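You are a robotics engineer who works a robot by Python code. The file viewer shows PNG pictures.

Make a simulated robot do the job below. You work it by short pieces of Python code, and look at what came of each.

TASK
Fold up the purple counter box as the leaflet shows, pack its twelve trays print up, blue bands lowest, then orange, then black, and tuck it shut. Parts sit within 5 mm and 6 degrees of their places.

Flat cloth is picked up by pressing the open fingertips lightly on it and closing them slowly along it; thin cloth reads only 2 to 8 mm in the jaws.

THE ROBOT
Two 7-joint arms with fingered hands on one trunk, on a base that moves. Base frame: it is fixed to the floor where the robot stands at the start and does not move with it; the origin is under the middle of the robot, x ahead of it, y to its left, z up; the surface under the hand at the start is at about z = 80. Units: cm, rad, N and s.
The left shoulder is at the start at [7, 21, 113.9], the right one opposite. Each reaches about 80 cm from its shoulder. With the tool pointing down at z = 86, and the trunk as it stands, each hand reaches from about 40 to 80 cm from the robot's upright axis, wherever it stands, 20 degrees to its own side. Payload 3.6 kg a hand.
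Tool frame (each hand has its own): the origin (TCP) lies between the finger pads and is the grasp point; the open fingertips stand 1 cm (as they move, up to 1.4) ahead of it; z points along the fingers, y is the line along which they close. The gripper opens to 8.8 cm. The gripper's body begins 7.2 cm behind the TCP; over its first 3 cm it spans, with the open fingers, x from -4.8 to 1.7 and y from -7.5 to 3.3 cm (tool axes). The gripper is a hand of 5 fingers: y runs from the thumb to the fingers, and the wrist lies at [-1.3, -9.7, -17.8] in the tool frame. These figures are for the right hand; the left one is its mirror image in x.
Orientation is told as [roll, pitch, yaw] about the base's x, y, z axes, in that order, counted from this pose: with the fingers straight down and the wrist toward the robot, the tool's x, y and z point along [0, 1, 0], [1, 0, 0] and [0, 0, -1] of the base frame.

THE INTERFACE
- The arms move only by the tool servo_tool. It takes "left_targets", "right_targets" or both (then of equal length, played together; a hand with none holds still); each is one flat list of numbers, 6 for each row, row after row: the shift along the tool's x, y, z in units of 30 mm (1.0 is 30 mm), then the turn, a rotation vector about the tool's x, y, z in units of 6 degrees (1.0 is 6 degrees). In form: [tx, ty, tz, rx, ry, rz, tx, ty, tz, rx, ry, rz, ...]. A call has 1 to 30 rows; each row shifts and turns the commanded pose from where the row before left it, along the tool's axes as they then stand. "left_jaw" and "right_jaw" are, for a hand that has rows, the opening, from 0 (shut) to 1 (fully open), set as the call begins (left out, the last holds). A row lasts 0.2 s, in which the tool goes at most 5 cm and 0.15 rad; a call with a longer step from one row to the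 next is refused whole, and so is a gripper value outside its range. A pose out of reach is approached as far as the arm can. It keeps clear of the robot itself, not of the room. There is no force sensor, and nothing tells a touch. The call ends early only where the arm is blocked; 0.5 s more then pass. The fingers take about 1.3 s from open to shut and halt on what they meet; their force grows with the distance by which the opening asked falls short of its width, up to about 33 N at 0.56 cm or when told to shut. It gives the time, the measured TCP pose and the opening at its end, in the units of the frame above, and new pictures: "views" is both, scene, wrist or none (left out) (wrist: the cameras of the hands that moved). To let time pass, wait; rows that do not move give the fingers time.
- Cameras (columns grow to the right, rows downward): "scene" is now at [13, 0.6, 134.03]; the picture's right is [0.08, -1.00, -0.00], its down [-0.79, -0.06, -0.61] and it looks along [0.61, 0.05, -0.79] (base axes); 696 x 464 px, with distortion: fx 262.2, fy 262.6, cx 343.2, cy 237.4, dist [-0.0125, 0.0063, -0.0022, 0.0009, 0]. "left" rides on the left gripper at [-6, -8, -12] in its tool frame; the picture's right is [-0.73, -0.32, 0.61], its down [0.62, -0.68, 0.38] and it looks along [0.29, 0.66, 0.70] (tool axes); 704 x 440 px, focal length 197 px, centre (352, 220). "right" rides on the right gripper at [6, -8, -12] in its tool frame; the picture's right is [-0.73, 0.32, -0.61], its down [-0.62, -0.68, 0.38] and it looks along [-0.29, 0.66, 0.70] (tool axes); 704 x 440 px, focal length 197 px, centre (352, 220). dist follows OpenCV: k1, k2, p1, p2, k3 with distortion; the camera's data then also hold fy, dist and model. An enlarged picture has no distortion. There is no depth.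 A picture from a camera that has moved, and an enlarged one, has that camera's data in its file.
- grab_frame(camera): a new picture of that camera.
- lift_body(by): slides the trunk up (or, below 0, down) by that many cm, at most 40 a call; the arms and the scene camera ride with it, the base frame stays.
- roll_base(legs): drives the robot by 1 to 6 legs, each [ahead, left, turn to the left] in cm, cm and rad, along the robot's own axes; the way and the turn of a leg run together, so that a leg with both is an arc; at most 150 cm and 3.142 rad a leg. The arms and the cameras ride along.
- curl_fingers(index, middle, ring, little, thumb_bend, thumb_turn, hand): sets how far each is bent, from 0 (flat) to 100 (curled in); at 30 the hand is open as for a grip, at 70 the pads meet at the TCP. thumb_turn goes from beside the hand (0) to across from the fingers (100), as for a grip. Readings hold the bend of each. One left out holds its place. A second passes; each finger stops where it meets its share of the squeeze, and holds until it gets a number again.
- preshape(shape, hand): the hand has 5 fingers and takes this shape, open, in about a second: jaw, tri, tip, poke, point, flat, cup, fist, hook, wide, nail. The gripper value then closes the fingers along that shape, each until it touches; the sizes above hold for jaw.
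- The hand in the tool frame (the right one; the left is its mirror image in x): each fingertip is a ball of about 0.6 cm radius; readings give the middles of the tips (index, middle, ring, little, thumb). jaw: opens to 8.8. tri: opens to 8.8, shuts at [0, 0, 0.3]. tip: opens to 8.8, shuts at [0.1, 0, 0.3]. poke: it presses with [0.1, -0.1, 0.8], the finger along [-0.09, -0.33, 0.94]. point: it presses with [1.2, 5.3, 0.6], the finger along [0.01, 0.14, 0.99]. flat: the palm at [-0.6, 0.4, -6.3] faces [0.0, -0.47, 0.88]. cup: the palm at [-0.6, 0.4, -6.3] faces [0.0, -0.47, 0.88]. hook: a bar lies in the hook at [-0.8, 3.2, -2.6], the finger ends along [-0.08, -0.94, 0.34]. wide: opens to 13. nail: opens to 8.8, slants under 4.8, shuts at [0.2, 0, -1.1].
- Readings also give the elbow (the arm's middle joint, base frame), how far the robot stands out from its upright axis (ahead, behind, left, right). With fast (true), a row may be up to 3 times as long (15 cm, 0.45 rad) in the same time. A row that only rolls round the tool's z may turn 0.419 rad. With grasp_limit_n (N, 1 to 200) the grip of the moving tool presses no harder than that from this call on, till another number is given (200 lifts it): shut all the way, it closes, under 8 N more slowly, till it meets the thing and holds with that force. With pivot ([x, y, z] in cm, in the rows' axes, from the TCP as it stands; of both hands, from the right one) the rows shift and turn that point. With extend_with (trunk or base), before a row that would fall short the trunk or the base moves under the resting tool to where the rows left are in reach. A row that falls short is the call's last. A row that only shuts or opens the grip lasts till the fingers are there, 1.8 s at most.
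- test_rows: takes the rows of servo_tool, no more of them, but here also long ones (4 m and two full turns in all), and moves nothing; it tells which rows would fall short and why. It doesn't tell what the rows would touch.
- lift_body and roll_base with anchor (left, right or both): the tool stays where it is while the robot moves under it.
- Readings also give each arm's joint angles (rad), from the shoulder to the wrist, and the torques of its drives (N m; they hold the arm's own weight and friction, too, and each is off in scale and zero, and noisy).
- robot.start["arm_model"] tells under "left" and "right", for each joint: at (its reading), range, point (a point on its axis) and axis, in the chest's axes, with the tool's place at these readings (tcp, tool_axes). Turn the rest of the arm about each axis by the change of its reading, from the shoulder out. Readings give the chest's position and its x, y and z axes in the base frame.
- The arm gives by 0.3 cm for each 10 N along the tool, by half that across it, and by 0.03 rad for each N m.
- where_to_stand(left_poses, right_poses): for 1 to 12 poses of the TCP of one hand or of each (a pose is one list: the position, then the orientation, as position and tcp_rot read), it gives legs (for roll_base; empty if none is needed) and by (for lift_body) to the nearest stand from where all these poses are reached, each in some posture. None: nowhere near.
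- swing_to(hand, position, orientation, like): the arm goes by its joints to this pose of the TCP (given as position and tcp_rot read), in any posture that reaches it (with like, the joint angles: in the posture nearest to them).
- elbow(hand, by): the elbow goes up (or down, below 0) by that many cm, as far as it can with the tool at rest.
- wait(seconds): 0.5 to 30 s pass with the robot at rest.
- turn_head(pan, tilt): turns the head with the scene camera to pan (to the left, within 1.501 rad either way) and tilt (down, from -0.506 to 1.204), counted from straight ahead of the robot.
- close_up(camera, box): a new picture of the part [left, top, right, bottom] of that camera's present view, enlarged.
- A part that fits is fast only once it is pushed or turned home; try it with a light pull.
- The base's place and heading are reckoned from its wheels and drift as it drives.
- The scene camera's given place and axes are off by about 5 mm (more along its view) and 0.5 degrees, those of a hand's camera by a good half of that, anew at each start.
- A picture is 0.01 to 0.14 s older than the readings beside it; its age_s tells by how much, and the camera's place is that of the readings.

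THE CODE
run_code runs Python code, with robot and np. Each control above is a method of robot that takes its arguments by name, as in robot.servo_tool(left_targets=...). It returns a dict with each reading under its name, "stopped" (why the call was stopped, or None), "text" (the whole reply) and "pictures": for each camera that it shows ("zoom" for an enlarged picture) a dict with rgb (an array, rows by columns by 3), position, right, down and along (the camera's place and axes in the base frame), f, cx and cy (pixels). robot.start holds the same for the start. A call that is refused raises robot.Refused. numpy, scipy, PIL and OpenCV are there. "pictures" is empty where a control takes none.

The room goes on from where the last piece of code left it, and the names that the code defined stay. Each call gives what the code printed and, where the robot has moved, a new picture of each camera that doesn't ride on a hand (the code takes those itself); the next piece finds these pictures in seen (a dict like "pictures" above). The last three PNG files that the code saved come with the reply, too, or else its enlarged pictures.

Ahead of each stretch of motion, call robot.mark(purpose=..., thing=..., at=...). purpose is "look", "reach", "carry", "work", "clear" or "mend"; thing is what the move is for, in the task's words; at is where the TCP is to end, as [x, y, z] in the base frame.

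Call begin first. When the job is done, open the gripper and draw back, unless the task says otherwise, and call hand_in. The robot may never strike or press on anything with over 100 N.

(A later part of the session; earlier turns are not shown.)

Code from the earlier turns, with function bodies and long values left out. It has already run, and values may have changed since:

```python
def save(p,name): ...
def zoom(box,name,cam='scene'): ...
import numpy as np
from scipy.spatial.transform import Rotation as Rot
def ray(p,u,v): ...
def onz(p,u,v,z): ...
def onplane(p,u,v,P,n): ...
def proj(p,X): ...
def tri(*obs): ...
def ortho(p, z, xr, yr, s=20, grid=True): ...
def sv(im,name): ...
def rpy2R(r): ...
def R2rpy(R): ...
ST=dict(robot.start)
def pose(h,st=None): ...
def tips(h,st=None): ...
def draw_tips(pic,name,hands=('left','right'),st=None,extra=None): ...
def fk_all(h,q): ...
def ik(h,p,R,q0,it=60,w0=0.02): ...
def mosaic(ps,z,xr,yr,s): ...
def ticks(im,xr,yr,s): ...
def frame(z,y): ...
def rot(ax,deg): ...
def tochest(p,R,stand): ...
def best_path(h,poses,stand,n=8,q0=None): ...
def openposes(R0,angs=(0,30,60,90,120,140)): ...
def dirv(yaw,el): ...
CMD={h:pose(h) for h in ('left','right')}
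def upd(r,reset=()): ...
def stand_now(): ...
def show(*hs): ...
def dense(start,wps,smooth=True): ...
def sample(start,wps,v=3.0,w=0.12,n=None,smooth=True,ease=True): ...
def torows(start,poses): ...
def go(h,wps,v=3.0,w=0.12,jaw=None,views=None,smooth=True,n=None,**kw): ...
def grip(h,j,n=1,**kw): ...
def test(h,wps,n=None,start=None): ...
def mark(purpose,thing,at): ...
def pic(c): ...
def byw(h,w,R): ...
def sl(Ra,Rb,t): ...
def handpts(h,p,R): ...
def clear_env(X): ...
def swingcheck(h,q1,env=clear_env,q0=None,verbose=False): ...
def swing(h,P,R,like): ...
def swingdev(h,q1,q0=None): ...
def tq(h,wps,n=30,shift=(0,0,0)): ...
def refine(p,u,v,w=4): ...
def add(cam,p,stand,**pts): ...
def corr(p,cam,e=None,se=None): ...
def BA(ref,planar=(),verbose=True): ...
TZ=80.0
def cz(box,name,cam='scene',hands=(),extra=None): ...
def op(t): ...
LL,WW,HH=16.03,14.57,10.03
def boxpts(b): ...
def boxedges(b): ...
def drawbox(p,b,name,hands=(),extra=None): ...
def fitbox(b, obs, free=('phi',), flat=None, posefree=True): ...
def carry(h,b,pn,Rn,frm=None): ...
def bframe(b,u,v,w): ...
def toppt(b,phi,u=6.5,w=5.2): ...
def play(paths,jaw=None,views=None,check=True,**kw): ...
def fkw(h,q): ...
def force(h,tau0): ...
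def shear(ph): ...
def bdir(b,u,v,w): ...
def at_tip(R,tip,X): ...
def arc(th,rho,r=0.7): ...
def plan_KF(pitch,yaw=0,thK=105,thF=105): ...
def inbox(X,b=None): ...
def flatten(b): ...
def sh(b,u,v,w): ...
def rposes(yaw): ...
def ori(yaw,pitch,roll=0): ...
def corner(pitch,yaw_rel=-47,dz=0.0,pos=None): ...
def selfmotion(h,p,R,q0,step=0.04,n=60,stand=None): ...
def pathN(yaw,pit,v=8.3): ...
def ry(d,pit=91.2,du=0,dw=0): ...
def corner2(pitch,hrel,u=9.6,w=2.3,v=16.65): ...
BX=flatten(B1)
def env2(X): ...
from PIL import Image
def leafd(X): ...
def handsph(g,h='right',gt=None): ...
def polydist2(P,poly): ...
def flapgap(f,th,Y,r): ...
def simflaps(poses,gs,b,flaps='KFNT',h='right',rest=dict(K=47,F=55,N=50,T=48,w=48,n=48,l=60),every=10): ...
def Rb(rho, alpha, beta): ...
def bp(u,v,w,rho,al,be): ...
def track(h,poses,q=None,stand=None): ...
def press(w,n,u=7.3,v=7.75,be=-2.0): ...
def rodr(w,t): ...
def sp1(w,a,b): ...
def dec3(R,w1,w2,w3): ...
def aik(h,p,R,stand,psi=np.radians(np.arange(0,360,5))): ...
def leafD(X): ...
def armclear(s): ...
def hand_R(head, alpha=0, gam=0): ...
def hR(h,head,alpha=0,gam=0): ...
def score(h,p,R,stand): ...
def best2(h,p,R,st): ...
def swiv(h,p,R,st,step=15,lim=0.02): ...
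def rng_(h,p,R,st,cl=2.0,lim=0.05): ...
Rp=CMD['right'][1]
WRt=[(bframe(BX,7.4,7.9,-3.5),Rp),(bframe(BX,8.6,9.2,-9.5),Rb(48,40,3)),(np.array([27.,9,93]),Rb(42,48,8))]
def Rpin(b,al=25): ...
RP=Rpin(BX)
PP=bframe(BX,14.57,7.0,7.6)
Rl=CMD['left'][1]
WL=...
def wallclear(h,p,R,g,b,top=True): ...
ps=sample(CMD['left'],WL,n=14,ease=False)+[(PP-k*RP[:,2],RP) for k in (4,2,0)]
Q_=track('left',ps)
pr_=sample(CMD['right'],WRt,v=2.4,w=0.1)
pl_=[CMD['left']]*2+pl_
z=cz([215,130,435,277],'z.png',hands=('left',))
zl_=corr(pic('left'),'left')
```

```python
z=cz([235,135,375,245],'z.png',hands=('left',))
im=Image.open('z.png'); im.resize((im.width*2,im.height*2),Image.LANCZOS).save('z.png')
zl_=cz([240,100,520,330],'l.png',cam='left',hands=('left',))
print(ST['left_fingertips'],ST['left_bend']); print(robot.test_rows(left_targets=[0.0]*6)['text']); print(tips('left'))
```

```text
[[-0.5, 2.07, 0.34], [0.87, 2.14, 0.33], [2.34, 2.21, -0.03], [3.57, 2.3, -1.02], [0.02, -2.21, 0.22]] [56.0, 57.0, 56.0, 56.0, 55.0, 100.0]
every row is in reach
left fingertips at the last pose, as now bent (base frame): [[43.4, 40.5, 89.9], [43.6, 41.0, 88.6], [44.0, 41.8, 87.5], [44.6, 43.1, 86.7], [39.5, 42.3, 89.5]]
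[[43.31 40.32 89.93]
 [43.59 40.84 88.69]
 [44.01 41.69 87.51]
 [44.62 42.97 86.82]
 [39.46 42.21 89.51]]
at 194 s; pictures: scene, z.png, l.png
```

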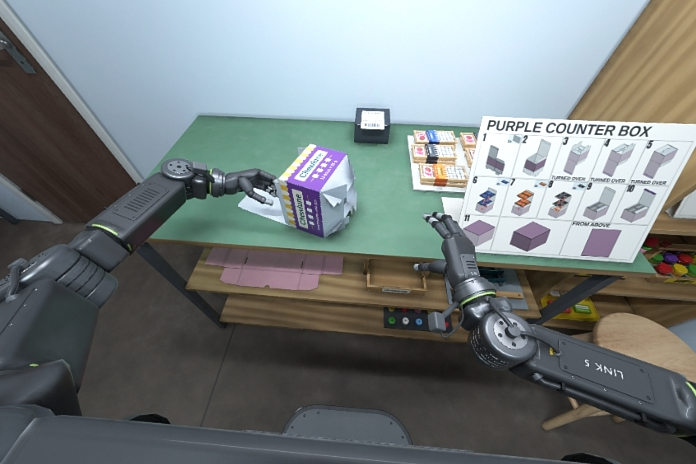

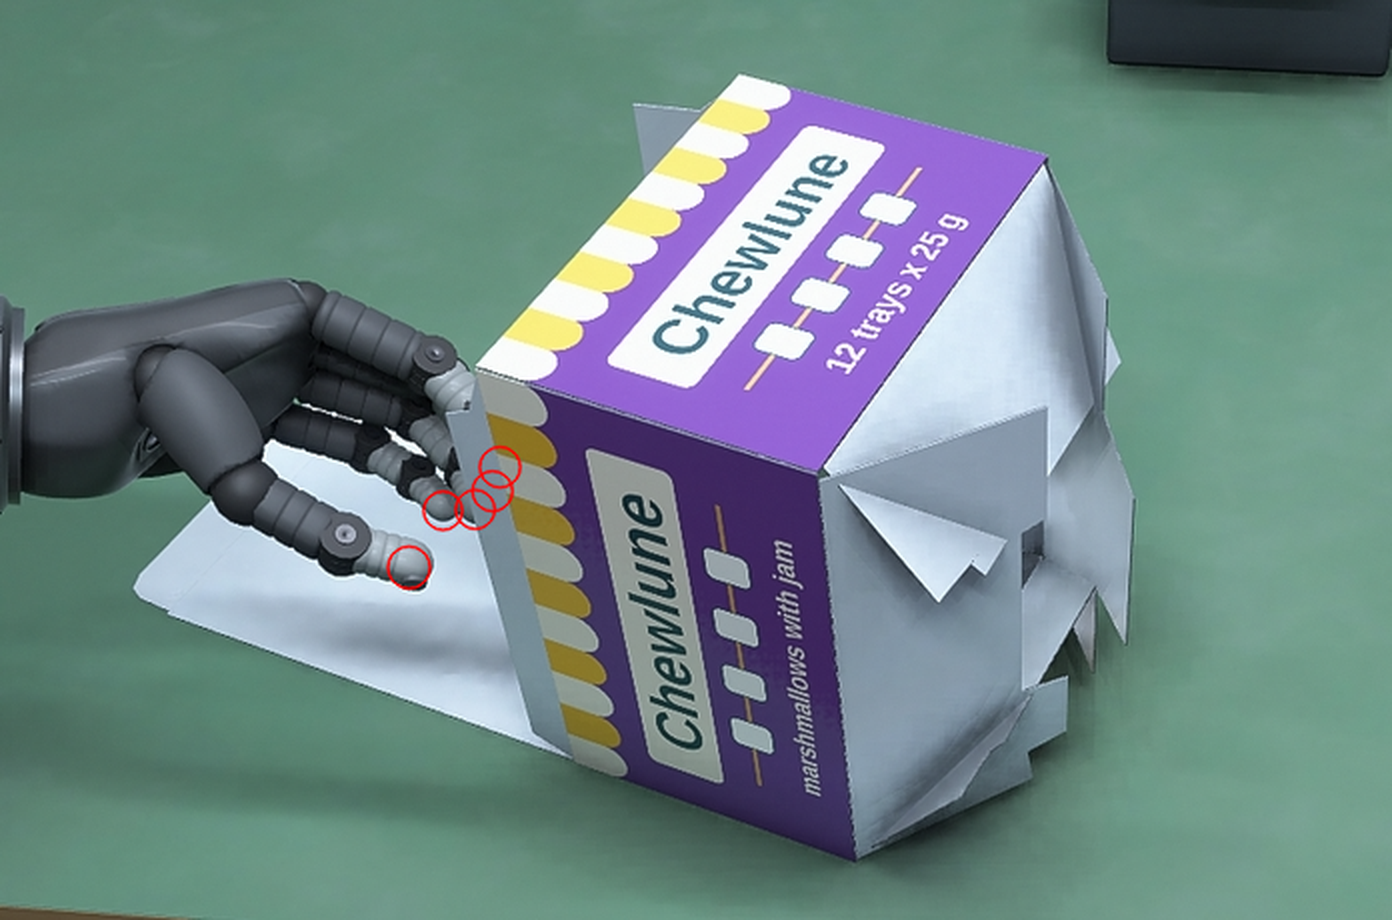

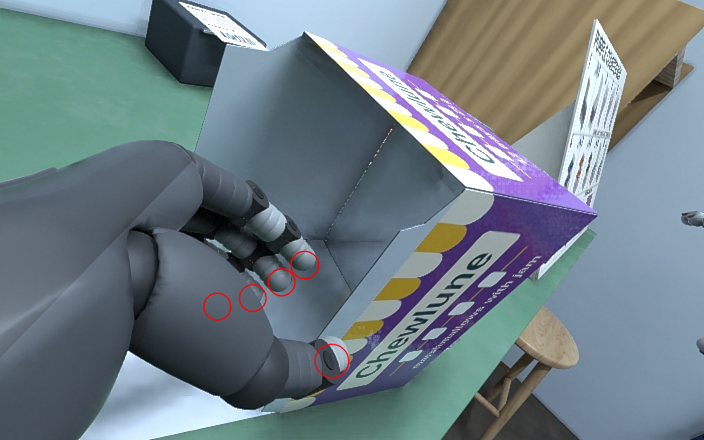

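```python
o1={k:(u/2,v/2) for k,(u,v) in dict(D1=(740,75),D0=(1047,157),C1=(477,368),C0=(822,474),B0=(855,859),B1=(572,757),T_3=(1134,499),T_4=(1127,645)).items()}
o2=dict(D1=(305,32),C1=(467,189),C0=(597,213))
b=fitbox(dict(BX,T=55),[(z,o1),(zl_,o2)],free=('phi','T'),flat=('A0','B0','B1'))
BX=flatten(b); yb=np.degrees(np.arctan2(BX['R'][1,2],BX['R'][0,2])); print(yb,BX['p'])
RP=Rpin(BX); PP=sh(BX,14.57,7.0,7.6)
# box pose in the hand, and the carry
Rrel=RP.T@BX['R']; prel=RP.T@(BX['p']-PP)
def boxat(p,R,**k): return dict(BX,p=p+R@prel,R=R@Rrel,**k)
def Rbox(gam,yaw): return rot([0,0,1],yaw)@BX['R']@rot([1,0,0],gam)
print(Rbox(-90,-yb).round(2))
def hp(P,gam,yaw): return (np.array(P,float),Rbox(gam,yaw)@Rrel.T)
WF=[(PP+[0.3,-0.5,3.5],hp(PP,-5,0)[1]),hp((42,33,95),-35,-yb*0.3),hp((45.5,29,98),-65,-yb*0.68),hp((48,26.3,98.2),-90,-yb)]
ps=sample((PP,RP),WF,n=14,ease=False); Q_=track('left',[(PP,RP)]+ps)[1:]
for (p,R),q in zip(ps,Q_):
    P=boxpts(boxat(p,R,N=42,T=42,K=42,F=42,l=-35)); k=min((k for k in P if k[0] not in 'lt'),key=lambda k:P[k][2]); print(p.round(1),k,P[k][2].round(1),'lid',min(P[k][2] for k in P if k[0] in 'lt').round(1),'ymin',min(v[1] for v in P.values()).round(1),q.round(2))
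print(tq('left',[(PP,RP)]+WF))
```

```text
fit {'phi': 89.7, 'T': 50.8} A0 [50.7  24.8  80.06] e1 [-0.94  0.34  0.  ] ez [0.34 0.94 0.01] res [('D1', 0.4), ('D0', 0.2), ('C1', 1.3), ('C0', 0.7), ('B0', 0.4), ('B1', 0.7), ('T_3', 1.3), ('T_4', 1.6), ('D1', 3.7), ('C1', 0.8), ('C0', 4.2)]
70.14200623610877 [50.7  24.8  80.05]
[[ 0. -1.  0.]
 [ 1.  0. -0.]
 [ 0.  0.  1.]]
[39.9 36.4 90.6] T_6 82.9 lid 74.9 ymin 19.7 [ 0.91  0.86 -1.02  1.36  2.24 -0.84 -0.05]
[40.2 35.8 92. ] N_1 83.2 lid 78.7 ymin 18.7 [ 1.01  0.84 -1.07  1.36  2.15 -0.9  -0.04]
[40.7 35.  93.1] N_1 83.1 lid 82.4 ymin 17.5 [ 1.1   0.81 -1.11  1.34  2.06 -0.97 -0.05]
[41.2 34.1 94. ] N_1 82.9 lid 86.0 ymin 16.1 [ 1.18  0.76 -1.15  1.32  1.99 -1.03 -0.07]
[41.8 33.2 94.8] N_1 82.7 lid 89.6 ymin 15.1 [ 1.25  0.71 -1.19  1.29  1.91 -1.09 -0.1 ]
[42.5 32.4 95.6] N_1 82.8 lid 91.7 ymin 14.0 [ 1.3   0.66 -1.21  1.27  1.86 -1.12 -0.17]
[43.2 31.5 96.4] N_1 83.2 lid 93.3 ymin 12.9 [ 1.34  0.62 -1.22  1.25  1.82 -1.15 -0.26]
[44.  30.7 97.1] N_1 83.6 lid 94.8 ymin 12.0 [ 1.38  0.57 -1.23  1.22  1.78 -1.17 -0.35]
[44.8 29.8 97.7] N_1 84.0 lid 96.1 ymin 11.5 [ 1.41  0.53 -1.25  1.2   1.74 -1.19 -0.45]
[45.5 29.  98. ] N_3 84.0 lid 97.2 ymin 11.2 [ 1.44  0.49 -1.27  1.18  1.7  -1.19 -0.55]
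[46.1 28.3 98.1] T_4 83.9 lid 98.1 ymin 11.1 [ 1.43  0.48 -1.26  1.2   1.67 -1.15 -0.66]
[46.8 27.6 98.1] T_4 83.8 lid 99.0 ymin 11.2 [ 1.43  0.48 -1.26  1.22  1.64 -1.11 -0.77]
[47.4 26.9 98.2] T_4 83.8 lid 99.8 ymin 11.4 [ 1.42  0.48 -1.26  1.24  1.62 -1.07 -0.89]
[48.  26.3 98.2] T_3 83.8 lid 100.6 ymin 11.5 [ 1.4   0.47 -1.25  1.26  1.6  -1.03 -1.02]
every row is in reach
at 194 s; pictures: scene
```

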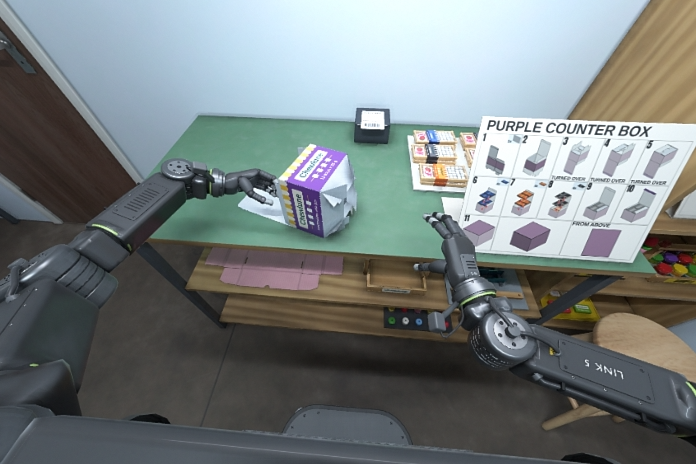

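```python
mark('reach','purple counter box',PP)
go('left',[(PP,RP)],v=2.0,n=4,jaw=0.25)
grip('left',0.0,grasp_limit_n=18)
show('left'); print(ST['left_fingertips'],inbox(tips('left')),ST['time'])
z=cz([235,135,375,245],'z.png',hands=('left',))
zl_=cz([240,100,560,380],'l.png',cam='left',hands=('left',))
```

```text
left p [39.46 36.94 87.1 ] z [-0.31 -0.85 -0.42] y [ 0.94 -0.34 -0.  ] err [-0.09  0.03  0.05] 0.2deg gap 0.0 q [ 0.8   0.81 -0.95  1.26  2.33 -0.89 -0.18]
[[-0.65, 0.4, 0.36], [0.88, 0.27, 0.23], [2.34, 0.17, 0.01], [3.6, 0.16, -0.95], [-0.07, -0.35, 0.16]] [[14.3   7.48  7.  ]
 [14.43  6.15  7.76]
 [14.54  4.93  8.58]
 [14.55  4.19  9.99]
 [15.05  7.05  7.42]] 196.8
at 197 s; pictures: scene, z.png, l.png
```

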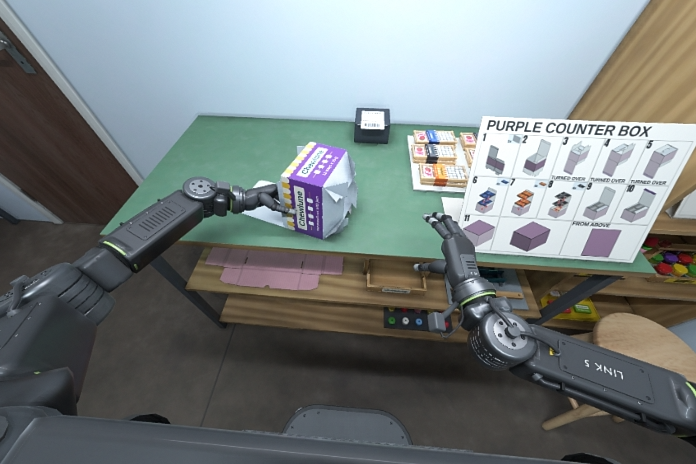

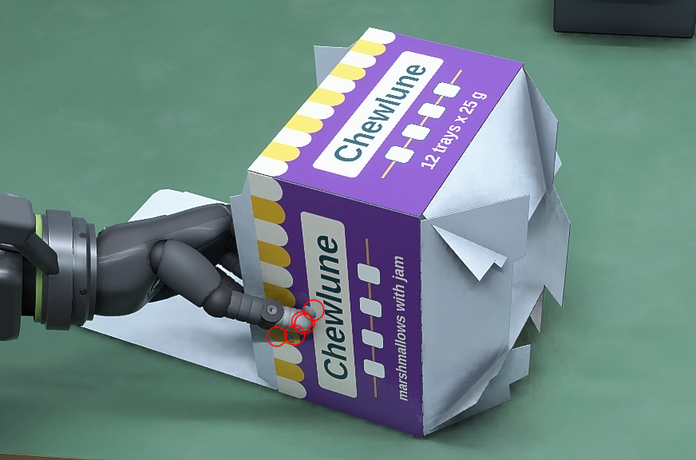

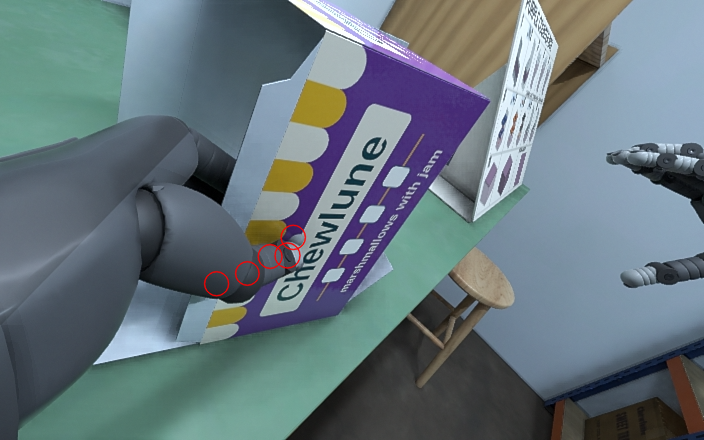

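```python
o1={k:refine(z,u,v) for k,(u,v) in dict(D1=(370,27.5),D0=(524,65),C1=(247,172),C0=(421,219),B0=(425,436),B1=(277,390)).items()}
o2=dict(C1=(327,30),C0=(490,98),B1=(201,344))
b=fitbox(dict(BX),[(z,o1),(zl_,o2)],free=('phi',))
drawbox(z,b,'z.png'); print(BX['R'].T@b['R'], Rot.from_matrix(BX['R'].T@b['R']).as_rotvec(degrees=True))
```

```text
fit {'phi': 97.1} A0 [49.9  25.42 80.23] e1 [-0.95  0.31  0.01] ez [0.31 0.95 0.  ] res [('D1', 1.2), ('D0', 1.3), ('C1', 2.8), ('C0', 3.2), ('B0', 2.1), ('B1', 0.9), ('C1', 0.2), ('C0', 2.9), ('B1', 1.0)]
[[ 1.   -0.01  0.03]
 [ 0.01  1.    0.  ]
 [-0.03 -0.    1.  ]] [-0.09  1.62  0.82]
at 197 s; pictures: z.png
```

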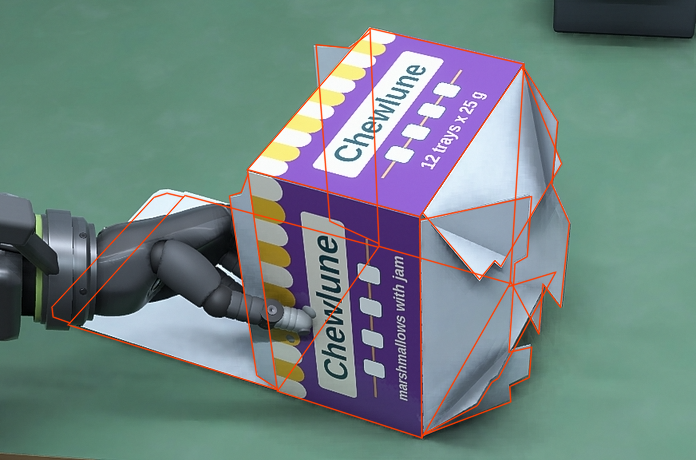

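```python
pL,RL=pose('left'); RN=b['R']@rot([0,0,1],b['phi']-90); B0=boxpts(b)['B0']
Rrel=RL.T@RN; prel=RL.T@(B0-WW*RN[:,0]-pL)
RUP=np.array([[0,-1,0],[1,0,0],[0,0,1.]]); Rfin=RUP@Rrel.T
WF=[(PP+[0.3,-0.4,4.0],sl(RP,Rfin,0.04)),(np.array([42,33.5,96.2]),sl(RP,Rfin,0.36)),(np.array([45.5,29.3,98.6]),sl(RP,Rfin,0.72)),(np.array([48,26.3,98.2]),Rfin)]
ps=sample(CMD['left'],WF,v=2.2,w=0.115); Q_=track('left',ps)
for (p,R),q in zip(ps,Q_):
    P=boxpts(boxat(p,R,phi=88,N=42,T=42,K=42,F=42,l=-35)); k=min((k for k in P if k[0] not in 'lt'),key=lambda k:P[k][2]); print(p.round(1),k,P[k][2].round(1),q.round(2))
mark('carry','purple counter box',WF[-1][0])
r=play({'left':ps}); show('left')
z=cz([235,85,415,225],'z.png',hands=('left',))
im=Image.open('z.png'); im.resize((im.width*2,im.height*2),Image.LANCZOS).save('z.png')
zl_=corr(pic('left'),'left'); drawbox(zl_,boxat(*pose('left'),phi=89),'l.png')
```

```text
[39.6 36.8 88.2] A0 79.7 [ 0.82  0.81 -0.95  1.26  2.32 -0.9  -0.17]
[39.8 36.6 90.3] A0 81.9 [ 0.86  0.83 -0.96  1.3   2.3  -0.91 -0.14]
[40.  36.3 91.9] A0 83.7 [ 0.91  0.82 -0.96  1.31  2.26 -0.94 -0.16]
[40.3 35.8 93.1] T_6 84.5 [ 0.96  0.81 -0.97  1.3   2.22 -0.97 -0.2 ]
[40.7 35.3 94.1] T_6 85.1 [ 1.    0.79 -0.98  1.29  2.18 -1.01 -0.25]
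[41.1 34.7 94.9] N_1 85.3 [ 1.05  0.76 -0.99  1.28  2.14 -1.04 -0.31]
[41.5 34.1 95.6] N_1 85.4 [ 1.09  0.73 -1.    1.26  2.1  -1.07 -0.37]
[42.  33.5 96.2] N_1 85.5 [ 1.12  0.71 -1.01  1.25  2.06 -1.1  -0.43]
[42.5 32.9 96.7] N_1 85.5 [ 1.16  0.68 -1.02  1.23  2.03 -1.12 -0.49]
[43.  32.3 97.2] N_1 85.6 [ 1.2   0.65 -1.03  1.22  1.99 -1.14 -0.56]
[43.5 31.6 97.7] N_1 85.7 [ 1.23  0.62 -1.04  1.2   1.95 -1.16 -0.63]
[44.1 30.9 98.1] N_1 85.8 [ 1.26  0.59 -1.05  1.18  1.92 -1.17 -0.69]
[44.7 30.2 98.4] N_1 85.8 [ 1.29  0.56 -1.07  1.17  1.88 -1.18 -0.77]
[45.3 29.6 98.6] N_1 85.8 [ 1.31  0.53 -1.08  1.16  1.85 -1.19 -0.84]
[45.8 29.  98.6] N_3 85.6 [ 1.33  0.51 -1.1   1.15  1.81 -1.19 -0.91]
[46.3 28.3 98.6] T_4 85.4 [ 1.34  0.49 -1.11  1.15  1.77 -1.18 -0.98]
[46.8 27.7 98.5] T_4 84.9 [ 1.36  0.47 -1.13  1.16  1.73 -1.18 -1.05]
[47.3 27.1 98.5] T_4 84.4 [ 1.37  0.45 -1.15  1.16  1.7  -1.17 -1.12]
[47.8 26.6 98.3] T_4 83.9 [ 1.38  0.44 -1.16  1.17  1.66 -1.15 -1.18]
[48.  26.3 98.2] T_3 83.7 [ 1.38  0.43 -1.17  1.17  1.64 -1.14 -1.21]
left p [47.89 26.26 98.23] z [ 0.42 -0.03 -0.91] y [-0.13 -0.99 -0.02] err [-0.11 -0.04  0.03] 0.3deg gap 0.0 q [ 1.37  0.44 -1.16  1.2   1.63 -1.14 -1.2 ]
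at 201 s; pictures: scene, z.png, l.png
```

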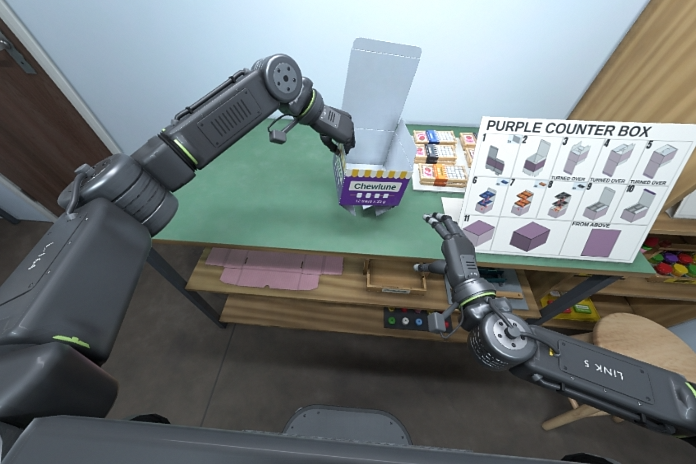

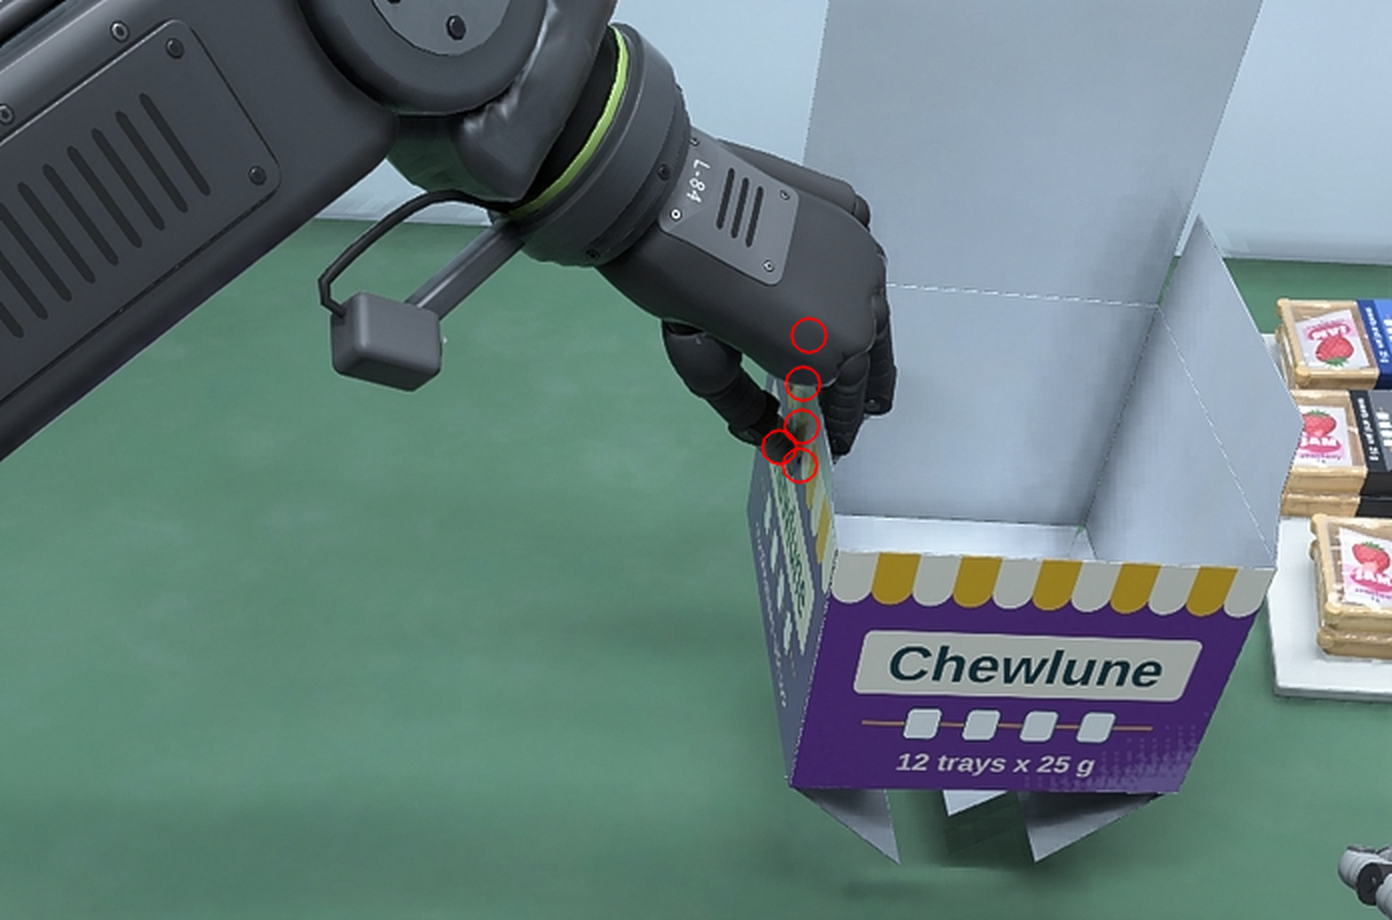

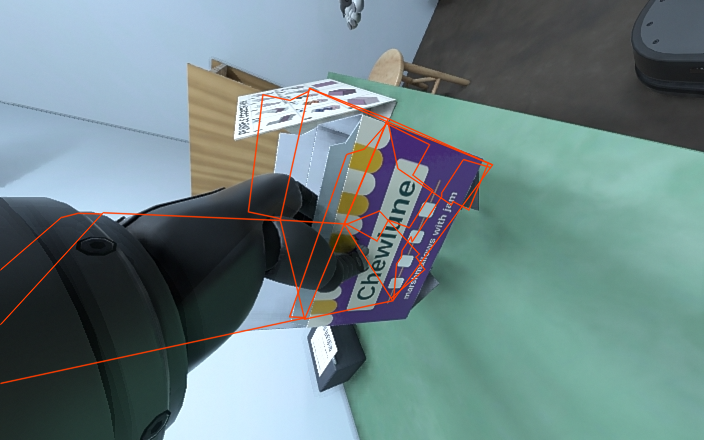

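```python
o1={k:(u/2,v/2) for k,(u,v) in dict(A1=(1158,307),D1=(1274,567),C1=(838,549),C0=(792,786),D0=(1179,791),B0=(747,510),A0=(1085,527),w_3=(1199,214),w_2=(1302,416),N_8=(899,862),T_1=(1036,861)).items()}
z3=cz([325,25,445,105],'a.png')
z4=cz([230,90,510,340],'l.png',cam='left')
b=fitbox(boxat(*pose('left'),phi=89,N=45,T=45),[(z,o1),(zl_,dict(C1=(362,114),B1=(308,328),B0=(407,317)))],free=('phi','N','T','w'))
drawbox(z,b,'z.png'); print(Rot.from_matrix(RUP.T@b['R']).as_rotvec(degrees=True))
```

```text
fit {'phi': 88.8, 'N': 48.2, 'T': 46.2, 'w': -2.0} A0 [57.13 14.47 88.34] e1 [-0.2   0.97  0.15] ez [ 0.04 -0.14  0.99] res [('A1', 2.1), ('D1', 0.6), ('C1', 3.2), ('C0', 2.1), ('D0', 0.4), ('B0', 1.8), ('A0', 0.2), ('w_3', 1.6), ('w_2', 3.2), ('N_8', 1.9), ('T_1', 0.1), ('C1', 1.5), ('B1', 1.1), ('B0', 1.0)]
[ 1.49 -8.52 11.49]
at 201 s; pictures: a.png, l.png, z.png
```

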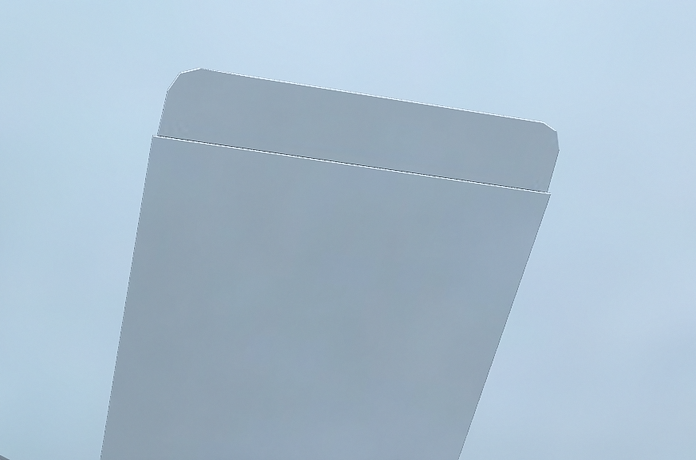

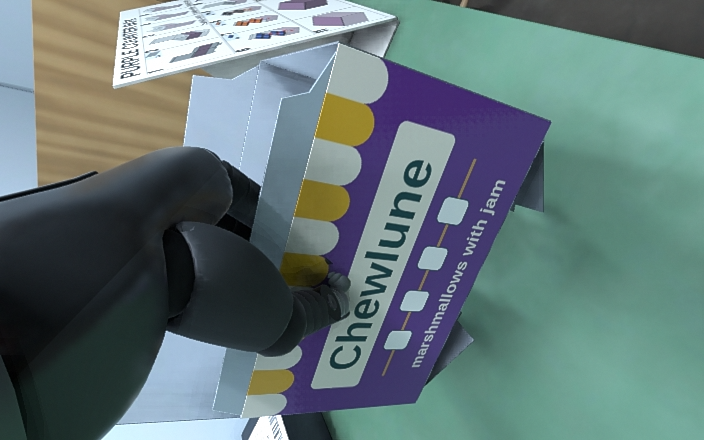

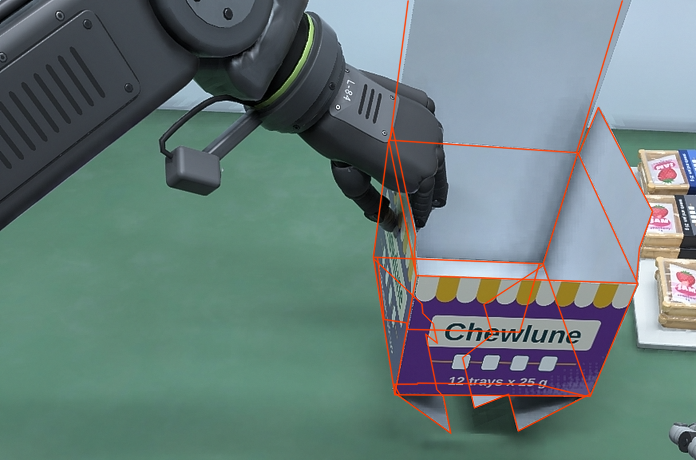

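```python
b=fitbox(b,[(z,o1),(z3,dict(l_2=(152,136),l_1=(550,194))),(z4,dict(C1=(338,42),C0=(550,122),B0=(417,402),B1=(241,417),D1=(260,64),w_2=(192,76)))],free=('phi','N','T','w','l'))
pL,RL=pose('left'); RN=b['R']@rot([0,0,1],b['phi']-90); B0=boxpts(b)['B0']
Rrel=RL.T@RN; prel=RL.T@(B0-WW*RN[:,0]-pL); BH=b
mark('carry','purple counter box',pL+[12,0,0])
r=upd(robot.roll_base(legs=[[12,0,0]]),reset=('left','right')); show(); print(ST['robot x, y, heading'])
def hand_for(cx,cy,hT,hN,yaw=0):
    t=np.degrees(np.arcsin((hN-hT)/WW)); Rb_=rot([0,0,1],yaw)@RUP@rot([0,1,0],-t); c=np.array([cx,cy,TZ+(hT+hN)/2]); A0=c-Rb_@[WW/2,LL/2,0]; R=Rb_@Rrel.T
    return (A0-R@prel,R)
WD=[hand_for(60,19.5,6.6,6.8),hand_for(60,19.5,4.4,4.6),hand_for(60,19.5,2.6,3.4)]
mark('carry','purple counter box',WD[-1][0])
go('left',WD,v=1.2,w=0.08); show('left')
z=cz([295,85,475,225],'z.png',hands=('left',))
im=Image.open('z.png'); im.resize((im.width*2,im.height*2),Image.LANCZOS).save('z.png')
z4=cz([230,90,530,360],'l.png',cam='left')
```

```text
fit {'phi': 87.9, 'N': 49.6, 'T': 43.0, 'w': -1.8, 'l': 2.5} A0 [57.35 14.56 88.27] e1 [-0.21  0.96  0.16] ez [ 0.03 -0.16  0.99] res [('A1', 2.0), ('D1', 1.3), ('C1', 3.0), ('C0', 3.2), ('D0', 2.4), ('B0', 0.9), ('A0', 1.5), ('w_3', 0.9), ('w_2', 4.7), ('N_8', 0.8), ('T_1', 1.1), ('l_2', 4.4), ('l_1', 3.1), ('C1', 1.7), ('C0', 1.8), ('B0', 3.2), ('B1', 2.1), ('D1', 1.2), ('w_2', 2.0)]
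left p [60.14 26.25 98.21] z [ 0.42 -0.03 -0.91] y [-0.13 -0.99 -0.02] err [0. 0. 0.] 0.0deg gap 0.0 q [ 1.37  0.44 -1.16  1.2   1.63 -1.15 -1.2 ]
right p [39.09  8.46 93.18] z [ 0.7   0.44 -0.56] y [ 0.67 -0.12  0.74] err [0. 0. 0.] 0.0deg gap 8.55 q [ 0.34  1.08 -1.08  2.44 -0.84 -0.94  1.99]
[-4.72, 20.69, -0.007]
left p [61.25 26.17 91.04] z [ 0.42 -0.2  -0.89] y [-0.31 -0.95  0.07] err [ 0.02 -0.23 -0.01] 0.1deg gap 0.0 q [ 1.22  0.36 -1.06  0.96  1.76 -1.15 -1.65]
at 206 s; pictures: scene, z.png, l.png
```

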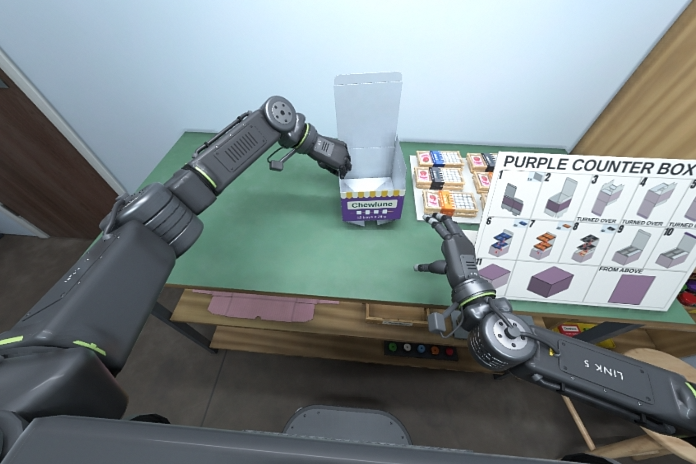

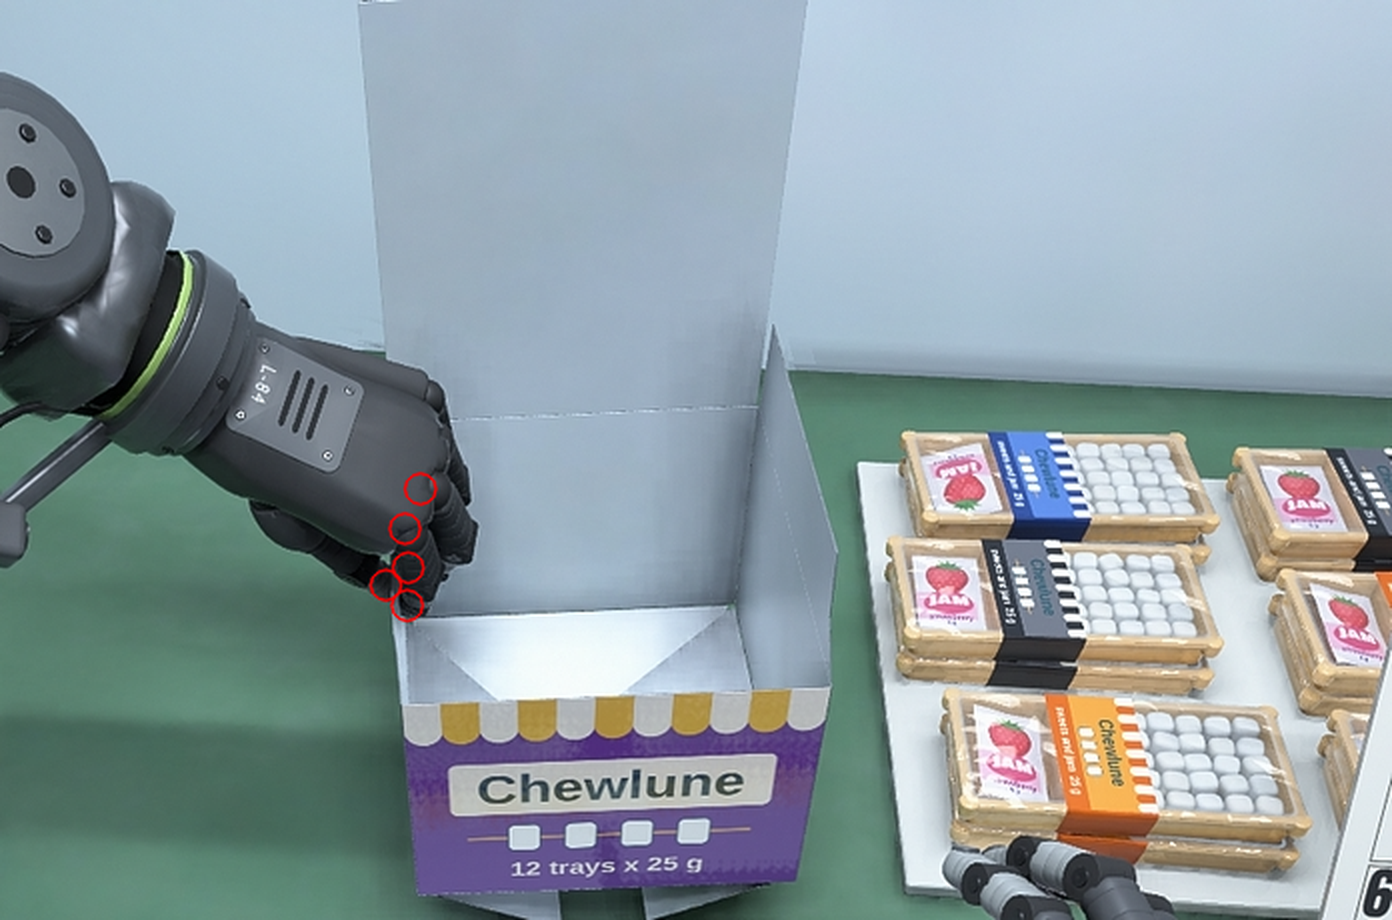

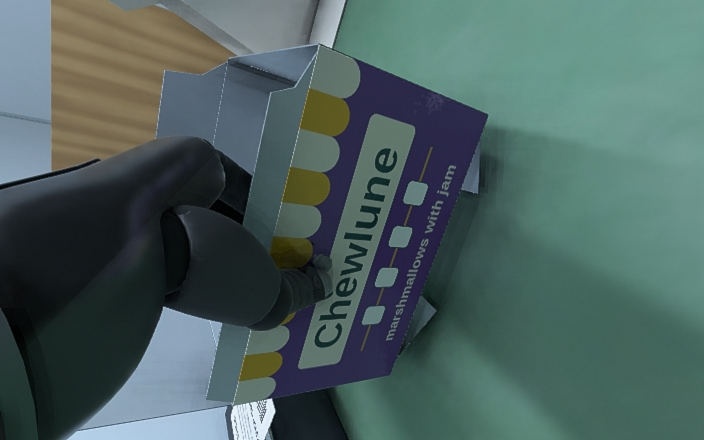

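```python
o1={k:(u/2,v/2) for k,(u,v) in dict(A1=(759,407),D1=(832,686),C1=(402,707),C0=(417,894),D0=(797,880),A0=(735,606),w_3=(773,325),w_2=(837,555),l_2=(359,4)).items()}
b=fitbox(boxat(*pose('left'),phi=88,l=2),[(z,o1),(z4,dict(C1=(320,44),C0=(487,115),B0=(387,375),B1=(233,403),D1=(230,58),w_2=(164,70)))],free=('phi','w','l'))
print(Rot.from_matrix(RUP.T@b['R']).as_rotvec(degrees=True)); P=boxpts(b); print({k:P[k].round(2) for k in ('A0','B0','C0','D0')})
```

```text
fit {'phi': 92.0, 'w': -1.1, 'l': 1.8} A0 [68.96 11.86 84.55] e1 [-0.06  1.   -0.06] ez [-0.03  0.05  1.  ] res [('A1', 1.2), ('D1', 1.8), ('C1', 1.5), ('C0', 1.2), ('D0', 0.9), ('A0', 1.2), ('w_3', 0.5), ('w_2', 0.8), ('l_2', 3.0), ('C1', 1.3), ('C0', 0.3), ('B0', 2.3), ('B1', 1.1), ('D1', 1.5), ('w_2', 2.5)]
[-1.52  3.18  3.55]
{'A0': array([68.96, 11.86, 84.55]), 'B0': array([68.06, 26.38, 83.73]), 'C0': array([52.11, 24.82, 83.37]), 'D0': array([53.01, 10.3 , 84.18])}
at 206 s; pictures: none, as the robot has not moved
```

```python
def hand_n(hN,t,yaw,Nmid):
    Rb_=rot([0,0,1],yaw)@RUP@rot([0,1,0],-t); A0=np.r_[Nmid,TZ+hN]-Rb_@[WW,LL/2,0]; R=Rb_@Rrel.T
    return (A0-R@prel,R)
Nmid=np.array([60,19.5+WW/2])
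WD=[hand_n(2.6,11,-1,Nmid),hand_n(1.4,12,-2,Nmid),hand_n(-0.05,9,-2,Nmid)]
tl1=np.array(ST['left_joint torques'])
mark('carry','purple counter box',WD[-1][0])
go('left',WD,v=0.8,w=0.05); show('left'); print(force('left',tl1))
z=cz([295,95,475,235],'z.png',hands=())
im=Image.open('z.png'); im.resize((im.width*2,im.height*2),Image.LANCZOS).save('z.png')
z4=cz([230,90,530,360],'l.png',cam='left')
```

```text
left p [61.18 25.52 87.68] z [ 0.41 -0.13 -0.9 ] y [-0.34 -0.94 -0.02] err [-0.01 -0.07  0.16] 0.2deg gap 0.0 q [ 1.22  0.29 -1.11  0.87  1.7  -1.16 -1.69]
[ 0.53  0.78 -2.98]
at 208 s; pictures: scene, z.png, l.png
```

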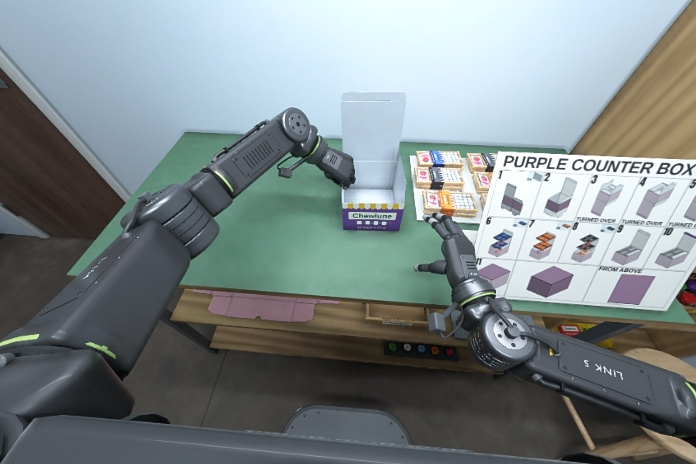

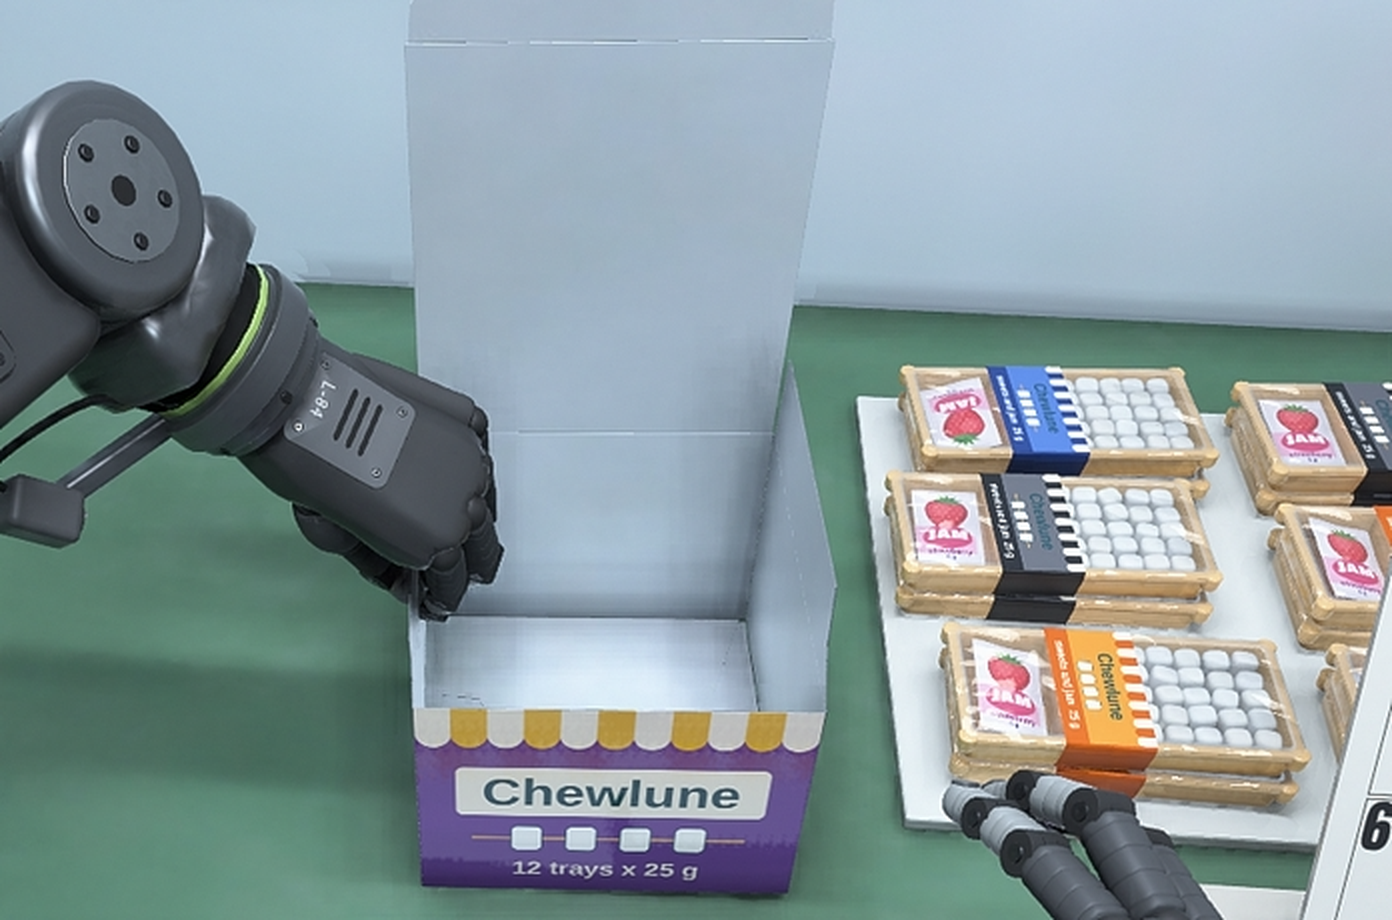

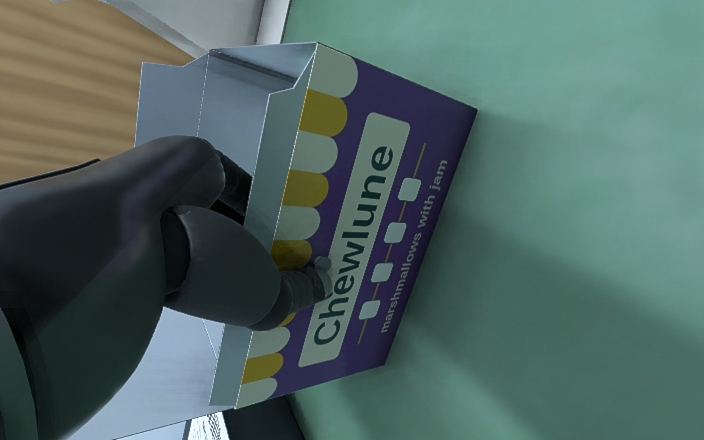

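```python
o1={k:(u/2,v/2) for k,(u,v) in dict(A1=(776,433),D1=(825,712),C1=(414,708),C0=(422,886),D0=(789,893),A0=(746,619),w_3=(791,361),w_2=(834,587),l_2=(406,44),l_1=(834,40)).items()}
b=fitbox(b,[(z,o1),(z4,dict(C1=(317,42),C0=(477,109),B0=(384,364),B1=(235,409),D1=(211,49),w_2=(142,62)))],free=('phi','w','l'))
print(Rot.from_matrix(RUP.T@b['R']).as_rotvec(degrees=True)); P=boxpts(b); print({k:P[k].round(2) for k in ('A0','B0','C0','D0')})
b2=fitbox(b,[(z,o1)],free=('phi','w','l'),flat=('A0','B0','C0','D0')); print(Rot.from_matrix(RUP.T@b2['R']).as_rotvec(degrees=True))
for k,uv in o1.items():
    if k[0] in 'ABCD': print(k,onz(z,*uv,80.05+10.03*int(k[1])).round(2))
```

```text
fit {'phi': 91.9, 'w': -1.7, 'l': 1.2} A0 [68.02 10.89 80.62] e1 [-0.01  1.   -0.03] ez [-0.    0.03  1.  ] res [('A1', 2.3), ('D1', 2.2), ('C1', 3.3), ('C0', 2.2), ('D0', 2.0), ('A0', 1.0), ('w_3', 1.1), ('w_2', 1.9), ('l_2', 3.3), ('l_1', 2.8), ('C1', 1.5), ('C0', 0.8), ('B0', 0.7), ('B1', 2.3), ('D1', 2.5), ('w_2', 0.8)]
[-0.27  1.96  0.75]
{'A0': array([68.02, 10.89, 80.62]), 'B0': array([67.83, 25.45, 80.12]), 'C0': array([51.82, 24.71, 80.07]), 'D0': array([52.  , 10.15, 80.57])}
fit {'phi': 90.7, 'w': 0.5, 'l': 0.6} A0 [68.69 11.09 80.1 ] e1 [-0.05  1.   -0.01] ez [-0.    0.01  1.  ] res [('A1', 2.7), ('D1', 0.8), ('C1', 1.5), ('C0', 1.2), ('D0', 4.2), ('A0', 3.9), ('w_3', 2.0), ('w_2', 1.2), ('l_2', 5.6), ('l_1', 3.1)]
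[-0.04  0.31  2.59]
A1 [68.94 10.92 90.08]
D1 [52.65 10.24 90.08]
C1 [52.01 24.88 90.08]
C0 [52.04 24.64 80.05]
D0 [52.53  9.88 80.05]
A0 [68.79 10.72 80.05]
at 208 s; pictures: none, as the robot has not moved
```

```python
W1=hand_n(-0.05,14,-3,Nmid)
mark('work','purple counter box',W1[0])
go('left',[W1],n=3)
z=cz([295,95,475,235],'a.png',hands=()); z4=cz([230,90,530,360],'l.png',cam='left')
P_,R_=CMD['left']
WU=[(P_,R_),(P_,R_),(P_-2.5*R_[:,2],R_),(P_-5.5*R_[:,2]+[0,-0.3,0.5],R_),(np.array([58.,22,97.5]),ori(-80,8,0))]
ps=[WU[0]]*2+sample(WU[1],WU[2:],v=2.0,w=0.1)
mark('clear','purple counter box',WU[-1][0])
r=play({'left':ps},jaw={'left':0.45}); show('left')
z=cz([295,95,475,235],'z.png',hands=())
im=Image.open('z.png'); im.resize((im.width*2,im.height*2),Image.LANCZOS).save('z.png')
zl_=corr(pic('left'),'left'); sv(np.asarray(zl_['rgb']),'l.png')
```

```text
left p [58.   21.84 97.61] z [ 0.02 -0.14 -0.99] y [ 0.17 -0.98  0.14] err [ 0.   -0.16  0.11] 0.1deg gap 3.96 q [ 1.37  0.32 -1.14  1.02  1.76 -1.2  -0.82]
at 214 s; pictures: scene, a.png, z.png, l.png
```

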